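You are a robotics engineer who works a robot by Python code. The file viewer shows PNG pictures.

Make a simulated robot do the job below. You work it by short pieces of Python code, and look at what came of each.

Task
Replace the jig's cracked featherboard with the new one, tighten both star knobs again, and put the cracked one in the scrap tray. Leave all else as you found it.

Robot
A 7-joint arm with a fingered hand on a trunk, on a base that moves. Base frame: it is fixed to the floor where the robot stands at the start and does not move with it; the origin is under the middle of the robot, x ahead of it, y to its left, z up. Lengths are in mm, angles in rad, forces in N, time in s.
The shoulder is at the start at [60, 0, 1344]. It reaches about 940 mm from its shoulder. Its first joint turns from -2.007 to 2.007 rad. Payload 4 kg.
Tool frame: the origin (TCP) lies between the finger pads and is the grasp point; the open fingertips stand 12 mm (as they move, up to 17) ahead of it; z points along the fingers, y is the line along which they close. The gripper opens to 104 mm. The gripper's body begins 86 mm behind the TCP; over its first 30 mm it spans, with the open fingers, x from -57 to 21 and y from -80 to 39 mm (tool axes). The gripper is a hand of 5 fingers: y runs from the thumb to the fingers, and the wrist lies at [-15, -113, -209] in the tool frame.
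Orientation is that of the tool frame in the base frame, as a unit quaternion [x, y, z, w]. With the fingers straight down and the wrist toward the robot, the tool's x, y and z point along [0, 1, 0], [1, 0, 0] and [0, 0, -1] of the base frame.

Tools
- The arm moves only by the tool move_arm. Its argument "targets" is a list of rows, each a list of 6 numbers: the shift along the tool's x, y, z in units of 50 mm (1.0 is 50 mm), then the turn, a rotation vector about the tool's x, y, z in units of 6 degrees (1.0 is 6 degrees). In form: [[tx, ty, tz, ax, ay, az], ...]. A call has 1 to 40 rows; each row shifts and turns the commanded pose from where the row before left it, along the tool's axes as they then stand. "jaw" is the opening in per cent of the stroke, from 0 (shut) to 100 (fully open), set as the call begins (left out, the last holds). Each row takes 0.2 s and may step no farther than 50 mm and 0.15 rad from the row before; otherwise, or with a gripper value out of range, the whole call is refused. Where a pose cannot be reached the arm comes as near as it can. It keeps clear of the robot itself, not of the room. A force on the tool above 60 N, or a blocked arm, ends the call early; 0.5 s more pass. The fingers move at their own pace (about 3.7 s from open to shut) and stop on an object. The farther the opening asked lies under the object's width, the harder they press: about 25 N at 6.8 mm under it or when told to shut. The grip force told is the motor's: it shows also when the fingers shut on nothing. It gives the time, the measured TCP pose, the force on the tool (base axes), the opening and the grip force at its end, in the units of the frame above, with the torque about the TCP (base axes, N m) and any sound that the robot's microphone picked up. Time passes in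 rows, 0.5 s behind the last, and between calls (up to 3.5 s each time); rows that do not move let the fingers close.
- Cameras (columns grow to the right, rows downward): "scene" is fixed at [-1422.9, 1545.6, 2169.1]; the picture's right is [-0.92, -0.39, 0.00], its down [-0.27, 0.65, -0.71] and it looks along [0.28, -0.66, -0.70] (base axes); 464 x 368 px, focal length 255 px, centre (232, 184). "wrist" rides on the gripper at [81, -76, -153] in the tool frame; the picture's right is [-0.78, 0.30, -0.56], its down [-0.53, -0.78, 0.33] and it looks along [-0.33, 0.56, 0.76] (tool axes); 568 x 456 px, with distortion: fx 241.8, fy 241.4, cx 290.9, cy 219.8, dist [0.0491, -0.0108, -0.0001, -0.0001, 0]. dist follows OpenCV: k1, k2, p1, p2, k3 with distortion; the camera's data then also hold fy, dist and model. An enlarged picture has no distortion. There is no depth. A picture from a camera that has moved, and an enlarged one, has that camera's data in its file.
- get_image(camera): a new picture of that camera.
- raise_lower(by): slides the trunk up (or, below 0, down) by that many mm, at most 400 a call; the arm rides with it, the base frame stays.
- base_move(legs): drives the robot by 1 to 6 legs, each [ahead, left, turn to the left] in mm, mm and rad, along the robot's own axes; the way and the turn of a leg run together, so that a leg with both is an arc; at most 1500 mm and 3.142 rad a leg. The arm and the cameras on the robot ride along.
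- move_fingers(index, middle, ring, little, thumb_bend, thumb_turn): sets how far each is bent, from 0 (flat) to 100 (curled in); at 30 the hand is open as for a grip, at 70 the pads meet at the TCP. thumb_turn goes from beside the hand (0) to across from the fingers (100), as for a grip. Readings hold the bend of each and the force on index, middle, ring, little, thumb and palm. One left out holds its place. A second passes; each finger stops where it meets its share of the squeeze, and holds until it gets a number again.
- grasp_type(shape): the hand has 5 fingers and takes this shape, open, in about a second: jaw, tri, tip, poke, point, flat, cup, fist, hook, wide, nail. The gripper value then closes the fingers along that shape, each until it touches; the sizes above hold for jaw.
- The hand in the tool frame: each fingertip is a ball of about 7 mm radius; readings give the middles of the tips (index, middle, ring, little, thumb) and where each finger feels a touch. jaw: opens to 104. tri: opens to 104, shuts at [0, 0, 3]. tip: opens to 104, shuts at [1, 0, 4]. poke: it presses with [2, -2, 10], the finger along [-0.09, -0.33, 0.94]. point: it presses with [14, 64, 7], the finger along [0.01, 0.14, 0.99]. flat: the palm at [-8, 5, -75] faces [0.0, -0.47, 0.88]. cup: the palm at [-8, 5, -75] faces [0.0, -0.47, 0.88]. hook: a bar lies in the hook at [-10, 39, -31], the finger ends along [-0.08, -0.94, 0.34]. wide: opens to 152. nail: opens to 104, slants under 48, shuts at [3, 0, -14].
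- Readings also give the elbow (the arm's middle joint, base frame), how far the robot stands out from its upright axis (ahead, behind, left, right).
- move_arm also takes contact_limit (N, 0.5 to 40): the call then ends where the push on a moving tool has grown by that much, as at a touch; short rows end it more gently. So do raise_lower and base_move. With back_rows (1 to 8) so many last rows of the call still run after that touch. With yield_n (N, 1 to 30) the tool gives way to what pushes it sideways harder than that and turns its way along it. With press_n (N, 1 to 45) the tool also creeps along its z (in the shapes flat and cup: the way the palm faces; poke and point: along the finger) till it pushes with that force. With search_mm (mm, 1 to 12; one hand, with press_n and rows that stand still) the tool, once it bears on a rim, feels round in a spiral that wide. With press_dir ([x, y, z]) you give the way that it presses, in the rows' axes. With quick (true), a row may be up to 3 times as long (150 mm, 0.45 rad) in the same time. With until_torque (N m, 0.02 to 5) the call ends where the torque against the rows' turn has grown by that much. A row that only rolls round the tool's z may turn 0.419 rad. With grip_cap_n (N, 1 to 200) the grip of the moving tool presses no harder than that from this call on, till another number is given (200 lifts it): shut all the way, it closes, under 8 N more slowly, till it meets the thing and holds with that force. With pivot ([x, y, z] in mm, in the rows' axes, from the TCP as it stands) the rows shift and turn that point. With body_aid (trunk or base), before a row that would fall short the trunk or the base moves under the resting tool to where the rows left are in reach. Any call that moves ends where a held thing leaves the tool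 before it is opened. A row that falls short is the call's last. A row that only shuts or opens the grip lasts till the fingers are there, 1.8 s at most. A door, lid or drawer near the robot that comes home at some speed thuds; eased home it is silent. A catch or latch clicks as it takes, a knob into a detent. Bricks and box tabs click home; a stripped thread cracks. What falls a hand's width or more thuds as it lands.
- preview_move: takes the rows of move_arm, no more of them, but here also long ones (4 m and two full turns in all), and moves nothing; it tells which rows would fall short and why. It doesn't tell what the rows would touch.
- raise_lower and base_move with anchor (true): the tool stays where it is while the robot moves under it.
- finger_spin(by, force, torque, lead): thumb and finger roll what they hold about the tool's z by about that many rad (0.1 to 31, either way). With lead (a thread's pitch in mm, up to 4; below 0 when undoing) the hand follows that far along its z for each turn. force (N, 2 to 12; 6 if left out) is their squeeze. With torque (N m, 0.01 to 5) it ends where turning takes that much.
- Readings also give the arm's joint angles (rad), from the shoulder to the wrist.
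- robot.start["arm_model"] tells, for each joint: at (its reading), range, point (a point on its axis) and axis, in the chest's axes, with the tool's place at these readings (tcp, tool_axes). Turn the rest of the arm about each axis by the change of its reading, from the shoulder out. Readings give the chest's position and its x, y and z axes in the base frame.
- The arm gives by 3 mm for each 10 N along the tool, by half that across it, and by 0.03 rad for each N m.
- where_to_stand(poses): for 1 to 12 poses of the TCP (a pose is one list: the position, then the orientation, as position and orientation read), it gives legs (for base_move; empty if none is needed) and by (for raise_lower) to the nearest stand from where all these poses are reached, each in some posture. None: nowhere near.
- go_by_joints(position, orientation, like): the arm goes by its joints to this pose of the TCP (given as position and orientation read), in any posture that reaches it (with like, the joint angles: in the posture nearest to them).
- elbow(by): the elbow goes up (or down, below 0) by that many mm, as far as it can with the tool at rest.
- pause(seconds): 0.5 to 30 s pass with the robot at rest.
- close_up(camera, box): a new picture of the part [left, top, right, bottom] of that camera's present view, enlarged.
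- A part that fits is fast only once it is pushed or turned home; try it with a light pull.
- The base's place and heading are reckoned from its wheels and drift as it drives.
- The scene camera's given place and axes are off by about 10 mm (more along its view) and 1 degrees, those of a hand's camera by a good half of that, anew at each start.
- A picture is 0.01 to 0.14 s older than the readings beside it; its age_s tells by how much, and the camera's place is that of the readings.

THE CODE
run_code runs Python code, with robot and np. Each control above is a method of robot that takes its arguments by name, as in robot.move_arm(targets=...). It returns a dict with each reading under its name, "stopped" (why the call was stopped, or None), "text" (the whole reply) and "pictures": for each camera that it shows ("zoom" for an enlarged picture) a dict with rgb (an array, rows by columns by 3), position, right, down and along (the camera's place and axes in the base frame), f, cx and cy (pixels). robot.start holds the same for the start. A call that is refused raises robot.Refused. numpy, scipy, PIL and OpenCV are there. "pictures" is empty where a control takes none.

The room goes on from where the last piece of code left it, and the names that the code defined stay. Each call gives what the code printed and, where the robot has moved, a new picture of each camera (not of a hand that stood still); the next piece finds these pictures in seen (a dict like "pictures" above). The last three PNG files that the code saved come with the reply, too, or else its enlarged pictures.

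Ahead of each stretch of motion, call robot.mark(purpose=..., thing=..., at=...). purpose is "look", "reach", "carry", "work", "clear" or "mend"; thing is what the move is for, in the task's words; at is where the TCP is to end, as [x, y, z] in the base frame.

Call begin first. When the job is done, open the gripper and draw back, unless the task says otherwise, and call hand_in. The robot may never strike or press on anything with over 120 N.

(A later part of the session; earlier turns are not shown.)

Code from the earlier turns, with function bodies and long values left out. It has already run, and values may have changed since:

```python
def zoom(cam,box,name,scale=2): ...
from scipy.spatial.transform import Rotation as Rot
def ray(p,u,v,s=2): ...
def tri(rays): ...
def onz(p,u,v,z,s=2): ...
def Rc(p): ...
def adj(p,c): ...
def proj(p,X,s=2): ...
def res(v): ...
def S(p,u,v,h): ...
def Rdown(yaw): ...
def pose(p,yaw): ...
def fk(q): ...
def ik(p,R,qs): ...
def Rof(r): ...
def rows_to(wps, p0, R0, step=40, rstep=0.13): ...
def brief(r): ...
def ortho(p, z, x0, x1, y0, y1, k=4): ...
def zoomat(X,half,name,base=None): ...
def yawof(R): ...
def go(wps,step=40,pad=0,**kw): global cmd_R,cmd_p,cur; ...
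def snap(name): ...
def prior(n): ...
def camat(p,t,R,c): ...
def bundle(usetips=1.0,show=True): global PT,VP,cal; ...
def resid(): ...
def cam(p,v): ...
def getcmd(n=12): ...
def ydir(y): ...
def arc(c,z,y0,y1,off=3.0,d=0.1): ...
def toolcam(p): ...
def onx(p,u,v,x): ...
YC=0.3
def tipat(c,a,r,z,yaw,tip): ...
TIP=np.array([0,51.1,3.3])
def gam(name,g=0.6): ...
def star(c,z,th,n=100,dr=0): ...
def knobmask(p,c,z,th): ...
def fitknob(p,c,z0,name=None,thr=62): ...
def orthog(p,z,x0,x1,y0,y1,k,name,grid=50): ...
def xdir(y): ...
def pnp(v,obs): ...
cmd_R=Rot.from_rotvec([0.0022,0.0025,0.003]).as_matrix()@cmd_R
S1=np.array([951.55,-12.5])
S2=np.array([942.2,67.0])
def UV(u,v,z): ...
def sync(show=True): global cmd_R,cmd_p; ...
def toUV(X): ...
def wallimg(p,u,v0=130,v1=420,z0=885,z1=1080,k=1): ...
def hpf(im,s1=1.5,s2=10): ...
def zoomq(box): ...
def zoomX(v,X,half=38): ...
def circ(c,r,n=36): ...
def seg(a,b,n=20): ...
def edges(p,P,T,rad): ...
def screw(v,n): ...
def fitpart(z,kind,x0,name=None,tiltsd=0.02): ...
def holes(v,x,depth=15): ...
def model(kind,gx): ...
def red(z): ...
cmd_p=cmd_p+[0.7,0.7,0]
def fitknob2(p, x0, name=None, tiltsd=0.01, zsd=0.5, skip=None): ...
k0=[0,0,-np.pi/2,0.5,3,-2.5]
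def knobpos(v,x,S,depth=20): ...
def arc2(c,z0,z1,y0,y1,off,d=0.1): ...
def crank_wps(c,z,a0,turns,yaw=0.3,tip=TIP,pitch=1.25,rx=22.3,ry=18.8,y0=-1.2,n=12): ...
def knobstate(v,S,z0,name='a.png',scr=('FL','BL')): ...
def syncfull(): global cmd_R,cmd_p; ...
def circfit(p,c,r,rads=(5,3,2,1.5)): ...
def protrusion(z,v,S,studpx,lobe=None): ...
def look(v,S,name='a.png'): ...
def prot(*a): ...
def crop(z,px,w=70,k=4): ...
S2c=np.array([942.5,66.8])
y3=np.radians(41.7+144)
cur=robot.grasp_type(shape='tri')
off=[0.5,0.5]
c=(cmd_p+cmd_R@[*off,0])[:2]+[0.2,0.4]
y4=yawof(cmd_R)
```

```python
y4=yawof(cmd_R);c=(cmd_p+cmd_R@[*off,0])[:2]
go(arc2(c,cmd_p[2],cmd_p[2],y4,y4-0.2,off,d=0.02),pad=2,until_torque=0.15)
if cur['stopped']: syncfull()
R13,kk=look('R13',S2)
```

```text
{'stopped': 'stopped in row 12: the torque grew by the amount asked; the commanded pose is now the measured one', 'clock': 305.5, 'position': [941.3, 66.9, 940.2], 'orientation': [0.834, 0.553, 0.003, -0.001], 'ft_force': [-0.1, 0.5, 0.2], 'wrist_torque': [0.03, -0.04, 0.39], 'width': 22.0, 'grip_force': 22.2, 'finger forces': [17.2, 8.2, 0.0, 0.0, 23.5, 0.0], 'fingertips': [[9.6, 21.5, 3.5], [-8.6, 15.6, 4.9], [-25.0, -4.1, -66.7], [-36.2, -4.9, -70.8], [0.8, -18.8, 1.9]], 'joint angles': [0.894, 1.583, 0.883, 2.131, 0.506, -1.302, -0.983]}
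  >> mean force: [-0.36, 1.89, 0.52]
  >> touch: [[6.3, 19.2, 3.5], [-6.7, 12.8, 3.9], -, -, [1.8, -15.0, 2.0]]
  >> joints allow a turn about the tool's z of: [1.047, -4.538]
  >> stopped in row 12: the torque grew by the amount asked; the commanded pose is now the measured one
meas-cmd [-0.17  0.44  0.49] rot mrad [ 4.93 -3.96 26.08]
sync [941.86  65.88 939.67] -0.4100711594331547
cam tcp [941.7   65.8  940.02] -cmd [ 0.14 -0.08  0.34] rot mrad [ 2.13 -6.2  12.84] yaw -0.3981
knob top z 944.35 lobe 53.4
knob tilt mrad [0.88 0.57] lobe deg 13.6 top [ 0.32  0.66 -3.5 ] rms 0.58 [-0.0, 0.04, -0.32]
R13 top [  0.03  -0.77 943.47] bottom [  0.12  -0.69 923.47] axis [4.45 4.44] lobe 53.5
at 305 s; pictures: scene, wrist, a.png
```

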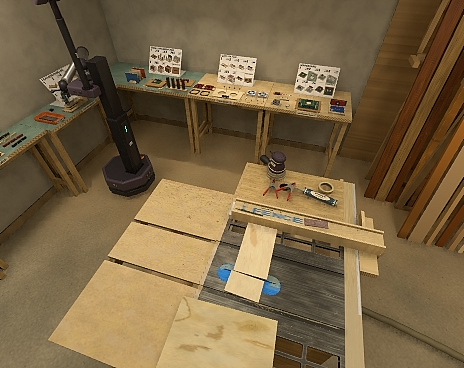

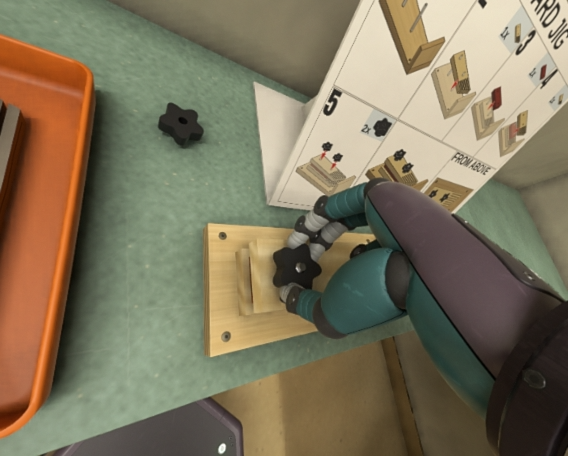

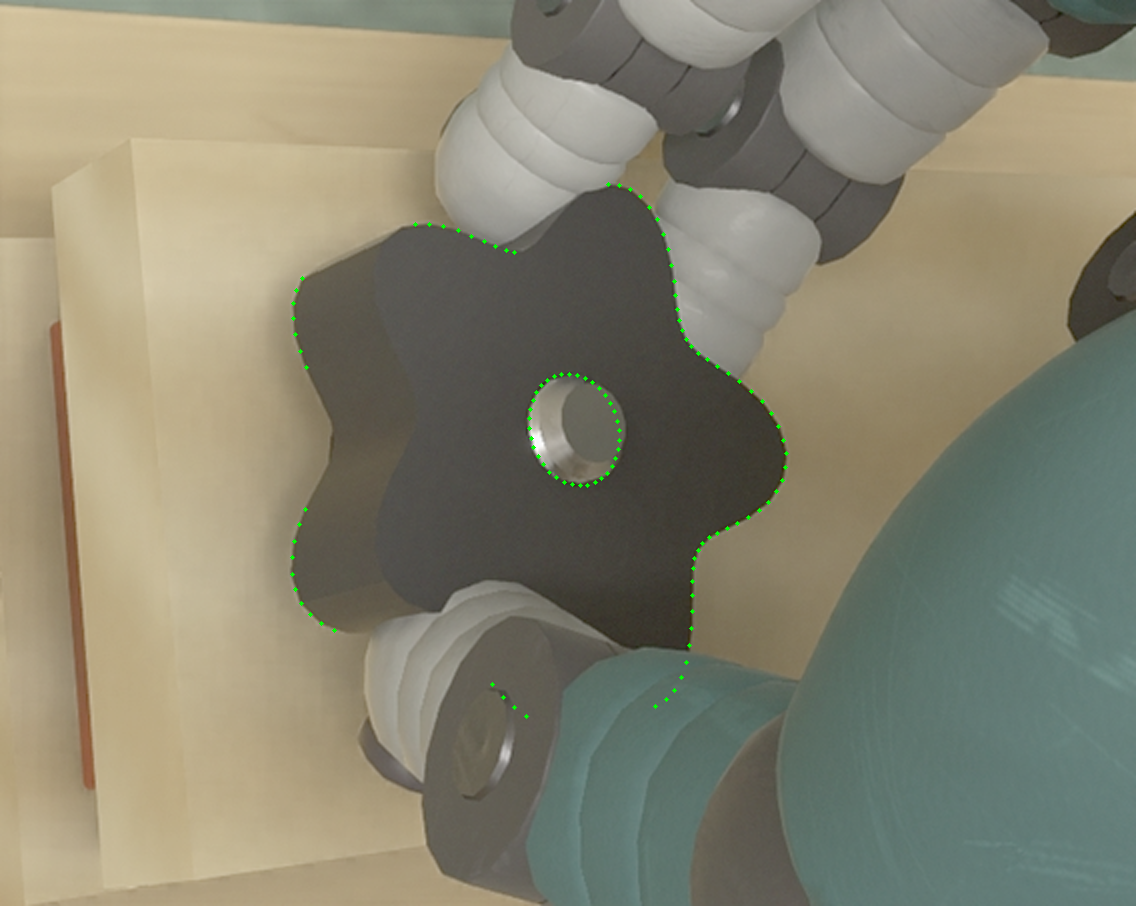

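```python
h=cmd_p*[1,1,0]
robot.mark(purpose='clear',thing='second star knob',at=(h+[0,0,965]).tolist())
go([],pad=1,jaw=55,grip_cap_n=13)
R14,kk=look('R14',S2,None)
robot.mark(purpose='reach',thing='star knob nearer the fence',at=[1090,157,878])
go([(h+[0,0,958],None,19),(h+[12,12,972],Rdown(-0.28)),([1010,125,968],Rdown(0.05))],jaw=75)
cur=robot.grasp_type(shape='tip')
K1b=np.array([1090.3,157.0])
go([([1075,152,940],Rdown(0.12),38),([*K1b,915],None,18),([*K1b,897],None,9)],jaw=52)
snap('V0');V0=zoomq([235,225,345,325]);kk=fitknob2(toolcam(V0),[0,0,-np.pi/2,0.5,3,16.5],'a.png',zsd=1)
```

```text
{'stopped': None, 'clock': 307.1, 'position': [943.1, 65.8, 939.5], 'orientation': [0.837, 0.548, 0.002, 0.0], 'ft_force': [-0.2, -0.5, 0.4], 'wrist_torque': [-0.04, 0.0, 0.01], 'width': 57.1, 'grip_force': 0.2, 'finger forces': [0.1, 0.1, 0.0, 0.1, 0.0, 0.0], 'fingertips': [[9.0, 36.5, 3.7], [-8.6, 36.9, 3.7], [-25.4, -6.4, -56.1], [-37.3, -7.8, -63.1], [-0.6, -36.2, 2.0]], 'joint angles': [0.894, 1.585, 0.887, 2.131, 0.513, -1.311, -0.977]}
  >> mean force: [0.29, 0.4, -0.31]
  >> joints allow a turn about the tool's z of: [1.047, -4.538]
meas-cmd [ 1.54 -0.08 -0.17] rot mrad [ 2.19 -3.34 -0.45]
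cam tcp [940.67  66.99 939.8 ] -cmd [-0.89  1.11  0.13] rot mrad [ 2.06 -5.78 -0.24] yaw -0.4112
knob top z 943.35 lobe 54.0
knob tilt mrad [ 0.41 -6.98] lobe deg 12.4 top [ 0.61  0.57 -3.11] rms 0.55 [0.03, 0.01, -0.39]
R14 top [  0.33  -0.45 942.78] bottom [  0.36  -0.53 922.78] axis [ 1.4  -4.11] lobe 54.0
{'stopped': None, 'clock': 309.0, 'position': [1009.6, 125.9, 968.2], 'orientation': [0.689, 0.725, 0.003, 0.001], 'ft_force': [0.1, 0.2, -0.8], 'wrist_torque': [0.01, 0.01, 0.0], 'width': 77.2, 'grip_force': 0.0, 'finger forces': [0.0, 0.0, 0.0, 0.0, 0.0, 0.0], 'fingertips': [[9.0, 45.0, 3.4], [-9.6, 46.3, 3.9], [-25.5, -7.7, -54.5], [-35.8, -8.6, -61.9], [-0.5, -46.7, 3.0]], 'joint angles': [0.798, 1.456, 0.948, 1.99, 0.592, -0.925, -1.363]}
  >> joints allow a turn about the tool's z of: [3.316, -3.84]
meas-cmd [-0.4  0.9  0.2] rot mrad [ 2.97 -5.58  0.91]
{'stopped': None, 'clock': 311.6, 'position': [1090.4, 158.3, 898.0], 'orientation': [0.662, 0.749, 0.003, 0.0], 'ft_force': [-0.6, -0.2, 0.2], 'wrist_torque': [0.0, 0.0, 0.03], 'width': 52.3, 'grip_force': 0.0, 'finger forces': [0.0, 0.0, 0.0, 0.0, 0.0, 0.0], 'fingertips': [[0.2, 34.3, 4.2], [-8.6, -3.1, -46.8], [-25.2, -7.0, -55.2], [-35.8, -8.6, -61.9], [-0.2, -35.0, 2.9]], 'joint angles': [0.613, 1.597, 0.897, 1.602, 0.628, -0.731, -1.487]}
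  >> joints allow a turn about the tool's z of: [3.84, -2.967]
meas-cmd [0.1 1.3 1. ] rot mrad [ 4.49 -3.98  3.16]
cam tcp [1090.15  158.59  896.87] -cmd [-0.15  1.59 -0.13] rot mrad [ 2.67 -6.57  0.01] yaw 0.12
knob tilt mrad [ 6.56 -1.77] lobe deg -88.7 top [-2.63  3.63 17.41] rms 0.32 [0.01, 0.0, 0.2]
at 312 s; pictures: scene, wrist, a.png
```

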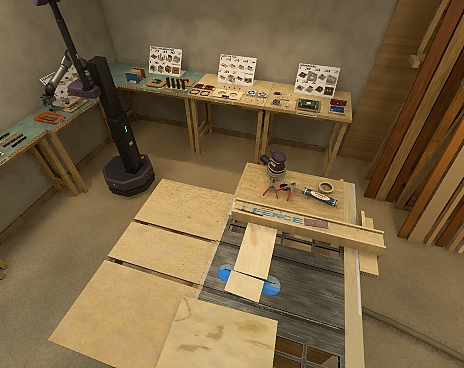

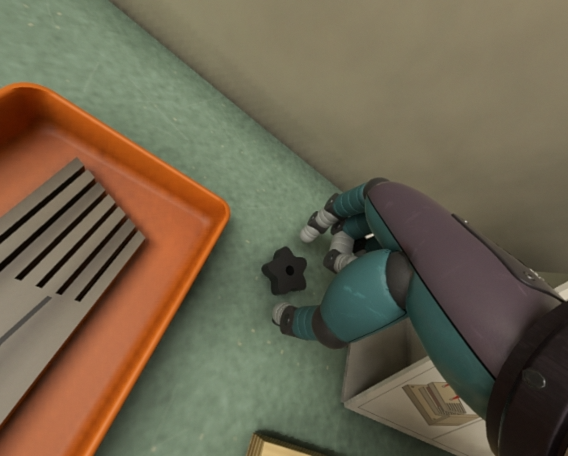

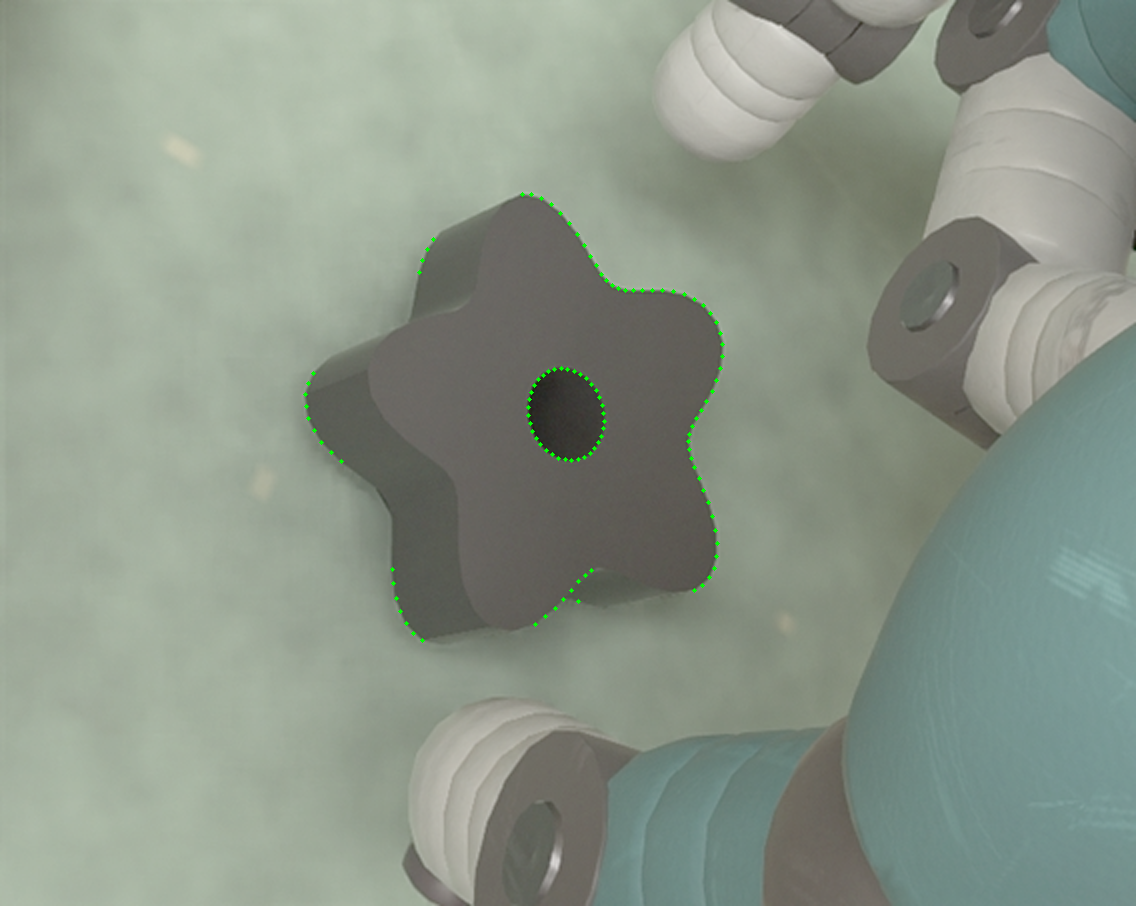

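```python
cmd_R=Rot.from_rotvec([0.003,-0.004,0]).as_matrix()@cmd_R
g=cmd_p-2.3*xdir(0.12)+0.3*ydir(0.12);g[2]=0
go([(g+[0,0,892],Rdown(0.12),6),(g+[0,0,877.8],None,7.2)])
go([],pad=2,jaw=0,grip_cap_n=13)
V1=zoomq([255,225,345,315]);kk=fitknob2(toolcam(V1),k0,tiltsd=0.05,zsd=1)
assert abs(kk[3])<3.5 and abs(np.degrees(kk[2])+90)<10
yk=0.6;Rk=Rdown(yk);GK=np.array([*S1,0])-Rk@np.array([kk[3],kk[4],0])
robot.mark(purpose='carry',thing='star knob nearer the fence',at=[GK[0],GK[1],946])
go([(g+[0,0,892],None,15),([1075,152,935],Rdown(0.14)),([1005,105,980],Rdown(0.25)),([965,40,986],Rdown(0.45)),(GK+[2,8,982],Rk),(GK+[0,0,977],None),(GK+[0,0,970],None,3.5)])
snap('V2');V2=zoomq([255,225,345,315]);kk=fitknob2(toolcam(V2),kk,'a.png',tiltsd=0.05,zsd=1)
pnp('V2',[screw('V2',n) for n in('FL','FR')]);b,axk=knobpos('V2',kk,S1)
```

```text
{'stopped': None, 'clock': 312.7, 'position': [1091.3, 156.7, 878.6], 'orientation': [0.663, 0.749, 0.004, 0.0], 'ft_force': [-0.7, -0.2, 0.9], 'wrist_torque': [-0.01, 0.0, 0.02], 'width': 51.8, 'grip_force': 0.2, 'finger forces': [0.1, 0.0, 0.0, 0.0, 0.1, 0.1], 'fingertips': [[0.2, 34.3, 4.2], [-8.6, -3.1, -46.8], [-25.5, -6.7, -54.8], [-35.8, -8.6, -61.9], [-0.2, -35.0, 2.9]], 'joint angles': [0.604, 1.637, 0.878, 1.562, 0.588, -0.714, -1.47]}
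  >> joints allow a turn about the tool's z of: [2.793, -2.618]
meas-cmd [0.43 1.95 0.8 ] rot mrad [ 5.98 -5.31  1.66]
{'stopped': None, 'clock': 314.8, 'position': [1091.3, 156.6, 878.9], 'orientation': [0.663, 0.749, 0.003, 0.0], 'ft_force': [0.5, 1.2, 0.0], 'wrist_torque': [-0.04, 0.02, 0.01], 'width': 31.0, 'grip_force': 13.2, 'finger forces': [11.7, 0.0, 0.0, 0.0, 11.2, 0.0], 'fingertips': [[-0.4, 22.2, 4.7], [-9.1, -3.9, -56.6], [-25.1, -6.5, -63.8], [-37.3, -6.9, -68.6], [0.3, -23.5, 3.2]], 'joint angles': [0.604, 1.637, 0.878, 1.564, 0.588, -0.714, -1.47]}
  >> mean force: [-0.04, -0.07, 0.06]
  >> touch: [[-0.6, 18.3, 4.3], -, -, -, [2.1, -18.1, 2.9]]
  >> joints allow a turn about the tool's z of: [2.793, -2.793]
meas-cmd [0.43 1.85 1.1 ] rot mrad [ 4.49 -3.98  1.66]
knob tilt mrad [12.53 -3.1 ] lobe deg -87.5 top [ 0.28  4.1  -2.24] rms 0.43 [-0.1, 0.06, 0.29]
{'stopped': None, 'clock': 318.2, 'position': [947.9, -14.7, 970.2], 'orientation': [0.466, 0.885, 0.0, 0.0], 'ft_force': [-0.9, -0.4, -0.4], 'wrist_torque': [-0.02, -0.02, -0.01], 'width': 31.0, 'grip_force': 13.2, 'finger forces': [11.5, 0.1, 0.0, 0.0, 11.1, 0.0], 'fingertips': [[-0.4, 22.2, 4.7], [-8.8, -1.9, -59.2], [-25.0, -4.2, -64.8], [-36.6, -5.0, -71.7], [0.3, -23.5, 3.2]], 'joint angles': [1.213, 1.253, 0.73, 2.018, 0.342, -0.133, -1.789]}
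  >> touch: [[0.0, 18.0, 4.2], -, -, -, [2.1, -18.2, 2.7]]
  >> joints allow a turn about the tool's z of: [3.665, -3.316]
meas-cmd [-0.43  0.35  0.2 ] rot mrad [0.   0.   1.47]
cam tcp [946.69 -15.21 969.7 ] -cmd [-1.63 -0.17 -0.3 ] rot mrad [ 0.63 -1.1  -1.58] yaw 0.5984
knob tilt mrad [14.93 -4.38] lobe deg -87.3 top [ 0.18  4.2  -2.11] rms 0.39 [0.0, 0.02, 0.27]
pnp V2 [947.84 -15.6  970.35] yaw 0.5986 corr [ 0.08  0.02 -1.32] [ 0.2  -0.61  0.38] res [ 0.3 -0.2 -0.2  0.3]
V2 top [ -0.35  -0.58 972.46] bottom [ -0.54  -0.82 952.47] axis [ -9.34 -11.63] lobe 67.6
at 318 s; pictures: scene, wrist, a.png
```

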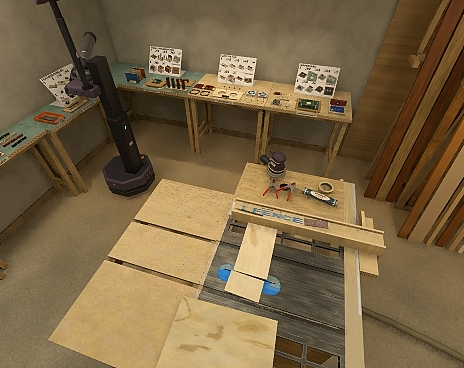

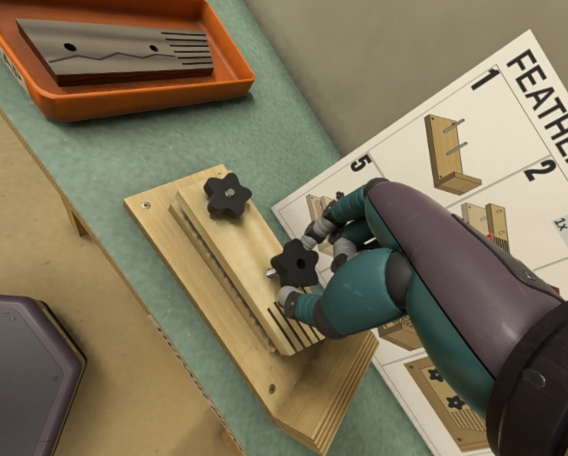

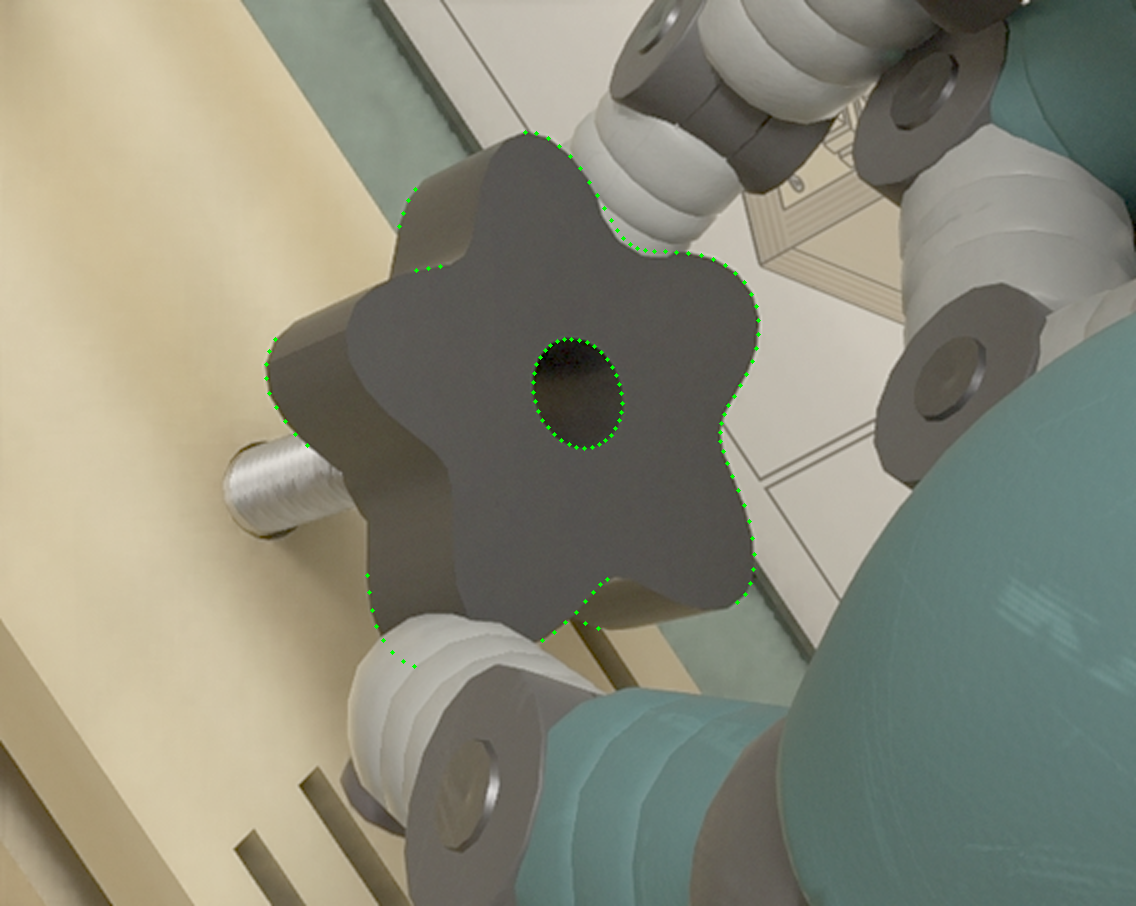

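```python
GK2=GK+[0.7,0.5,0]
go([(GK2+[0,0,966],None,2.0),(GK2+[0,0,960],None,1.5),(GK2+[0,0,951],None,3),(GK2+[0,0,943],None,1.3)],contact_limit=4)
if cur['stopped']: sync()
snap('V3');V3=zoomq([255,225,345,315]);kk=fitknob2(toolcam(V3),kk,'a.png',tiltsd=0.05,zsd=1)
pnp('V3',[screw('V3',n) for n in('FL','FR')]);b,_=knobpos('V3',kk,S1)
if b[2]<929.3:
    robot.mark(purpose='work',thing='star knob nearer the fence',at=[948,-12,941])
    off=list(kk[3:5]);c=(cmd_p+Rk@[*off,0])[:2];c=(c+S1+[0.3,0.3])/2;print(c)
    go(arc2(c,cmd_p[2]-0.5,cmd_p[2]-0.5,yk,-0.2,off),pad=1,press_n=3)
    sync()
    snap('V4');V4=zoomq([255,225,345,315]);kk=fitknob2(toolcam(V4),kk,'a.png',tiltsd=0.05,zsd=1)
    pnp('V4',[screw('V4',n) for n in('FL','FR')]);knobpos('V4',kk,S1)
```

```text
{'stopped': "stopped in row 17: the force on the tool changed by as much as was asked; the commanded pose now lies on the row's line, as far along as the tool got", 'clock': 322.4, 'position': [949.5, -14.5, 945.6], 'orientation': [0.466, 0.885, 0.0, 0.0], 'ft_force': [0.7, -1.5, -0.1], 'wrist_torque': [0.01, -0.01, 0.06], 'width': 29.6, 'grip_force': 12.6, 'finger forces': [12.4, 0.0, 0.1, 0.1, 11.6, 0.0], 'fingertips': [[1.2, 22.1, 3.7], [-8.8, -1.9, -59.2], [-25.0, -4.2, -64.8], [-36.6, -5.0, -71.7], [0.3, -23.5, 3.2]], 'joint angles': [1.21, 1.332, 0.716, 1.977, 0.3, -0.155, -1.799]}
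  >> touch: [[1.0, 16.4, 4.3], -, -, -, [0.5, -17.8, 3.1]]
  >> joints allow a turn about the tool's z of: [1.745, -3.142]
  >> stopped in row 17: the force on the tool changed by as much as was asked; the commanded pose now lies on the row's line, as far along as the tool got
meas-cmd [0.47 0.05 2.6 ] rot mrad [0.   0.   1.47]
sync [950.21 -13.84 946.04] was [949.03 -14.55 943.  ] [ 1.09 -1.99  0.74]
cam tcp [949.86 -14.89 945.11] -cmd [ 0.84 -0.34 -0.93] rot mrad [ 2.04 -2.35 -2.43] yaw 0.5976
knob tilt mrad [ 2.86 -3.78] lobe deg -88.5 top [ 0.14  3.65 -1.89] rms 0.56 [-0.0, 0.11, 0.3]
pnp V3 [949.25 -14.91 946.19] yaw 0.5993 corr [-0.07  0.14 -0.24] [-0.22 -0.26  0.6 ] res [ 0.  -0.1  0.1  0.1]
V3 top [  0.63  -0.23 948.08] bottom [  0.65  -0.31 928.08] axis [ 0.81 -3.78] lobe 68.8
[951.9  -12.29]
{'stopped': None, 'clock': 324.6, 'position': [947.4, -11.3, 946.4], 'orientation': [0.774, 0.633, 0.0, 0.0], 'ft_force': [0.3, -4.3, 1.4], 'wrist_torque': [0.0, -0.02, 0.04], 'width': 30.0, 'grip_force': 13.2, 'finger forces': [13.8, 0.0, 0.1, 0.0, 12.0, 0.0], 'fingertips': [[1.2, 22.1, 3.7], [-8.8, -1.9, -59.2], [-25.0, -4.2, -64.8], [-36.6, -5.0, -71.7], [0.3, -23.5, 3.2]], 'joint angles': [1.23, 1.557, 0.881, 2.131, 0.391, -0.988, -1.358]}
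  >> touch: [[1.3, 18.5, 3.8], -, -, -, [0.3, -18.0, 2.6]]
  >> joints allow a turn about the tool's z of: [1.222, -4.014]
meas-cmd [-0.9   0.4   0.86] rot mrad [0.   0.   0.24]
sync [948.98 -10.55 944.91] was [948.3  -11.7  945.54] [ 1.16 -1.74  0.73]
cam tcp [947.87 -12.55 944.94] -cmd [-0.44 -0.85  0.03] rot mrad [-2.01 -0.86 -2.73] yaw -0.2027
knob tilt mrad [ 1.11 -3.62] lobe deg -89.7 top [-0.27  3.8  -2.28] rms 0.46 [-0.01, 0.09, 0.19]
Traceback (most recent call last):
  File "code81", line 13, in <module>
    pnp('V4',[screw('V4',n) for n in('FL','FR')]);knobpos('V4',kk,S1)
    ~~~^^^^^^^^^^^^^^^^^^^^^^^^^^^^^^^^^^^^^^^^^^
  File "code38", line 7, in pnp
    s=least_squares(f,np.zeros(6),x_scale=[1e-3]*3+[1]*3);d=s.x
ValueError: Residuals are not finite in the initial point.
at 325 s; pictures: scene, wrist, a.png
```

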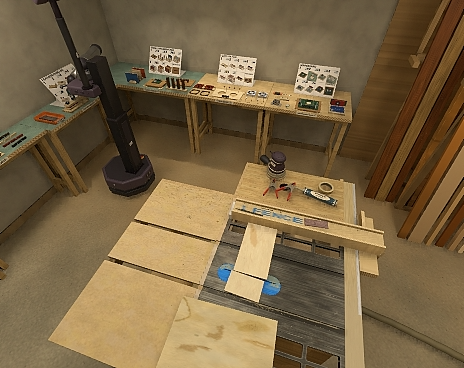

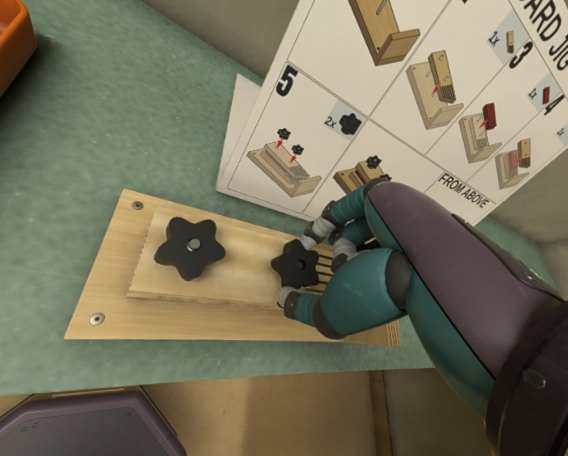

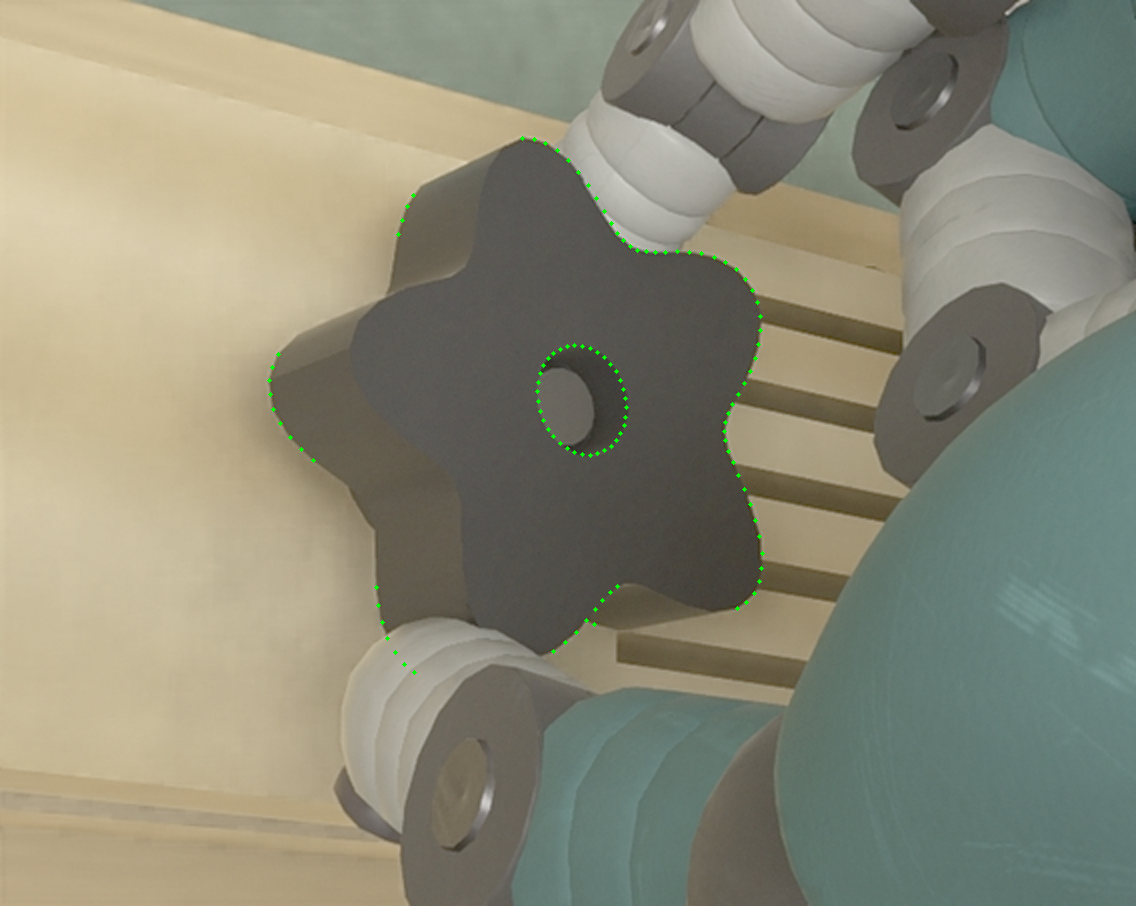

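```python
av=np.radians(-12);e=tipat(S1,av,22.5,942,YC,TIP)
go([(cmd_p+[0,-0.5,0.4],None,0.15),(e,Rdown(YC),3.6)],jaw=85)
go(crank_wps(S1,942,av,-3,pitch=1.05))
print(knobstate('V5',S1,945,'b.png',scr=('FL',)))
go(crank_wps(S1,938.85,av,-1,pitch=1.0))
print(knobstate('V6',S1,944,'a.png',scr=('FL',)))
```

```text
{'stopped': None, 'clock': 328.8, 'position': [925.0, -31.1, 944.9], 'orientation': [0.596, 0.803, -0.001, 0.001], 'ft_force': [-0.1, 0.5, -0.4], 'wrist_torque': [-0.01, 0.01, 0.0], 'width': 89.6, 'grip_force': 0.1, 'finger forces': [0.3, 0.0, 0.0, 0.1, 0.1, 0.0], 'fingertips': [[0.0, 51.8, 4.4], [-9.2, -3.8, -47.5], [-24.4, -7.3, -55.5], [-36.2, -7.6, -62.1], [0.7, -52.6, 2.8]], 'joint angles': [1.328, 1.393, 0.747, 2.107, 0.23, -0.449, -1.606]}
  >> touch: [[6.1, 48.3, -2.3], -, -, -, -]
  >> joints allow a turn about the tool's z of: [1.571, -3.491]
meas-cmd [ 0.26  1.18 -0.4 ] rot mrad [-2.8  -0.42 -6.21]
{'stopped': None, 'clock': 336.5, 'position': [921.4, -31.4, 940.4], 'orientation': [0.592, 0.806, 0.001, 0.0], 'ft_force': [1.0, 2.9, 0.6], 'wrist_torque': [-0.02, -0.03, 0.07], 'width': 90.3, 'grip_force': 0.0, 'finger forces': [2.9, 0.1, 0.1, 0.1, 0.0, 0.0], 'fingertips': [[-0.5, 53.6, 2.9], [-9.2, -3.8, -47.5], [-24.4, -7.3, -55.5], [-36.2, -7.6, -62.1], [-0.3, -53.4, 3.0]], 'joint angles': [1.353, 1.412, 0.754, 2.108, 0.239, -0.447, -1.651]}
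  >> touch: [[-1.3, 48.0, -3.2], -, -, -, -]
  >> joints allow a turn about the tool's z of: [1.396, -3.665]
meas-cmd [ 0.92  2.1  -1.75] rot mrad [ 1.61 -1.19  3.79]
cam tcp [921.21 -31.37 941.15] -cmd [ 0.73  2.12 -1.  ] rot mrad [-2.1  -3.44  0.72] yaw 0.3007
pnp V5 [921.05 -31.27 940.73] yaw 0.3024 corr [0.   0.05 0.1 ] [-0.25  0.12 -0.05] res [-0.  0.]
knob top z 945.15 lobe 28.0
knob tilt mrad [ 0.45 -0.16] lobe deg 79.4 top [ 8.45 35.5  -3.58] rms 0.51 [-0.02, 0.04, 0.4]
V5 top [  0.87  -0.13 944.37] bottom [  0.9   -0.14 924.37] axis [ 1.89 -0.52] lobe 27.9
(np.float64(944.3697095092961), np.float64(27.904060798612285))
{'stopped': None, 'clock': 339.8, 'position': [922.3, -30.4, 940.9], 'orientation': [0.592, 0.806, 0.001, 0.001], 'ft_force': [1.8, 1.8, -0.1], 'wrist_torque': [-0.01, 0.01, 0.04], 'width': 90.8, 'grip_force': 0.0, 'finger forces': [2.6, 0.1, 0.0, 0.0, 0.0, 0.1], 'fingertips': [[-0.7, 56.2, 2.7], [-9.2, -3.8, -47.5], [-24.4, -7.3, -55.5], [-36.2, -7.6, -62.1], [-0.9, -53.2, 2.3]], 'joint angles': [1.36, 1.428, 0.757, 2.105, 0.248, -0.452, -1.674]}
  >> touch: [[-1.4, 49.1, -3.2], -, -, -, -]
  >> joints allow a turn about the tool's z of: [1.396, -3.665]
meas-cmd [ 1.82  3.1  -0.25] rot mrad [ 0.42 -2.8   3.79]
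cam tcp [920.6  -31.64 939.04] -cmd [ 0.12  1.86 -2.11] rot mrad [-2.37 -3.19 -0.53] yaw 0.2995
pnp V6 [921.1  -31.97 939.54] yaw 0.3019 corr [-0.4   0.04  0.25] [-0.35 -0.96 -0.43] res [0.  0.2]
knob top z 944.35 lobe 28.6
knob tilt mrad [ 3.56 -0.26] lobe deg 79.3 top [ 9.09 35.51 -4.09] rms 0.81 [0.02, 0.14, -0.87]
V6 top [  0.73  -0.23 943.7 ] bottom [  0.73  -0.29 923.7 ] axis [-0.36 -2.68] lobe 28.0
(np.float64(943.6955690226445), np.float64(27.96659836336426))
at 340 s; pictures: scene, wrist, b.png, a.png
```

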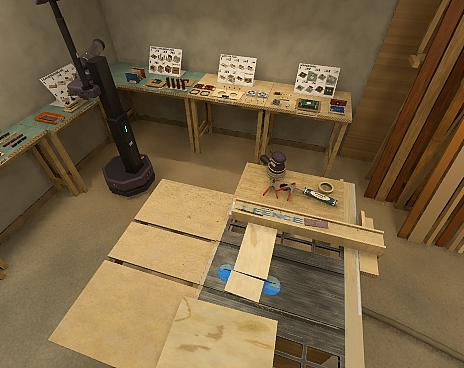

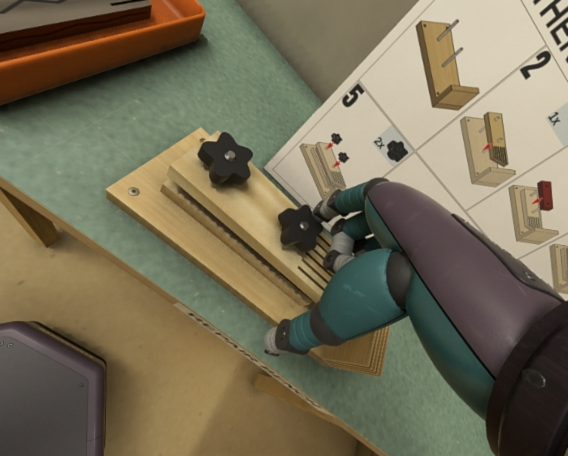

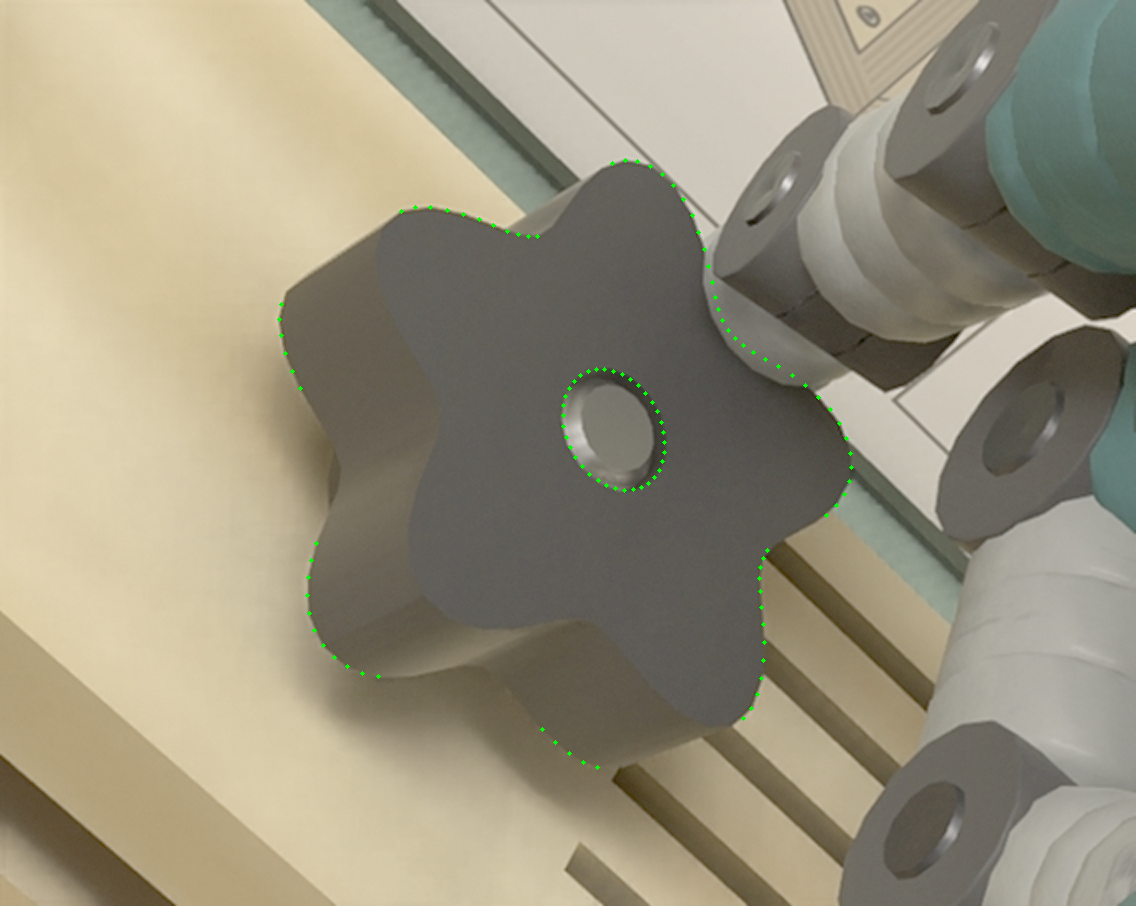

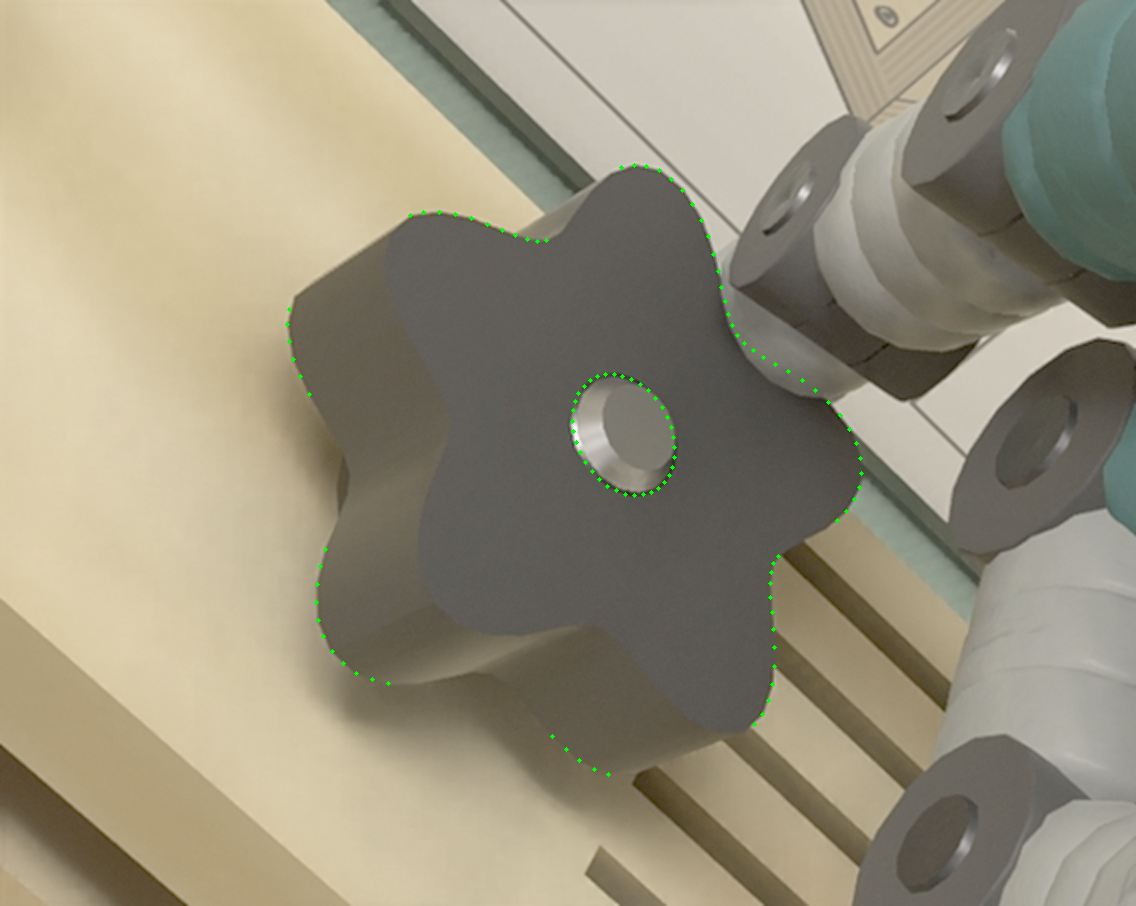

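```python
cmd_p=cmd_p+[0.8,1.4,-1.0]
go(crank_wps(S1,937.5,av,-0.25,pitch=1.0))
S1c=np.array([952.0,-12.7])
robot.mark(purpose='reach',thing='star knob nearer the fence',at=[*S1c,941])
go([(cmd_p+[-0.5,-2,14],None,8),(cmd_p+[10,10,29],Rdown(0.45))])
cur=robot.grasp_type(shape='tri')
y3=np.radians(154)
go([([*S1c,970],Rdown(1.5)),([*S1c,966],Rdown(y3-0.12)),([*S1c,960],Rdown(y3))],jaw=60)
snap('V7');V7=zoomq([235,225,345,325]);zt,th=fitknob(cam(V7,'V7'),S1,943.5);t,R=prior('V7');l=R.T@[np.cos(th),np.sin(th),0]
kk=fitknob2(toolcam(V7),[0,0,np.arctan2(l[1],l[0]),*(R.T@(np.array([*S1,zt])-t))],'a.png',tiltsd=0.003,zsd=0.5);knobpos('V7',kk,S1)
```

```text
{'stopped': None, 'clock': 341.4, 'position': [898.1, -51.6, 941.0], 'orientation': [0.596, 0.803, 0.0, 0.001], 'ft_force': [-0.3, -2.1, 0.6], 'wrist_torque': [0.02, -0.02, -0.14], 'width': 90.9, 'grip_force': 0.0, 'finger forces': [2.4, 0.0, 0.0, 0.0, 0.0, 0.0], 'fingertips': [[-0.5, 47.1, 4.6], [-9.2, -3.8, -47.5], [-24.4, -7.3, -55.5], [-36.2, -7.6, -62.1], [-0.1, -53.6, 2.6]], 'joint angles': [1.449, 1.412, 0.733, 2.14, 0.188, -0.421, -1.676]}
  >> touch: [[6.2, 48.2, -2.1], -, -, -, -]
  >> joints allow a turn about the tool's z of: [1.396, -3.665]
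meas-cmd [-0.48 -2.34  0.45] rot mrad [-1.19 -1.61 -6.21]
{'stopped': None, 'clock': 342.8, 'position': [906.4, -39.7, 971.7], 'orientation': [0.532, 0.847, -0.001, 0.0], 'ft_force': [0.0, 0.0, -0.3], 'wrist_torque': [-0.01, 0.01, -0.01], 'width': 89.1, 'grip_force': 0.1, 'finger forces': [0.0, 0.1, 0.1, 0.0, 0.1, 0.1], 'fingertips': [[-0.1, 51.6, 3.8], [-9.2, -3.8, -47.5], [-24.4, -7.3, -55.5], [-36.2, -7.6, -62.1], [-0.1, -53.6, 2.6]], 'joint angles': [1.374, 1.267, 0.737, 2.14, 0.227, -0.258, -1.688]}
  >> joints allow a turn about the tool's z of: [3.665, -3.491]
meas-cmd [-2.18 -0.44  2.15] rot mrad [-1.69  1.06 -0.85]
{'stopped': None, 'clock': 348.4, 'position': [951.2, -11.6, 961.1], 'orientation': [-0.53, 0.848, 0.002, 0.001], 'ft_force': [-0.5, -0.4, 0.4], 'wrist_torque': [-0.01, -0.03, 0.02], 'width': 62.6, 'grip_force': 0.0, 'finger forces': [0.0, 0.1, 0.1, 0.1, 0.1, 0.0], 'fingertips': [[9.1, 38.1, 3.6], [-8.8, 38.2, 3.9], [-24.1, -6.8, -55.2], [-38.4, -7.9, -62.0], [-0.2, -39.2, 2.9]], 'joint angles': [0.714, 1.332, 0.634, 1.379, -0.48, 1.257, -2.56]}
  >> joints allow a turn about the tool's z of: [5.411, -1.047]
meas-cmd [-0.8  1.1  1.1] rot mrad [4.45 0.42 0.19]
cam tcp [952.69 -13.44 960.11] -cmd [ 0.69 -0.74  0.11] rot mrad [5.53 0.64 0.07] yaw 2.6879
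knob top z 935.55 lobe 35.8
knob tilt mrad [-0.97 -0.36] lobe deg -154.6 top [ 1.21  0.38 24.64] rms 0.70 [0.17, -0.07, 0.23]
V7 top [ -0.47  -0.87 935.76] bottom [ -0.49  -0.76 915.76] axis [-1.24  5.74] lobe 38.6
at 348 s; pictures: scene, wrist, a.png
```

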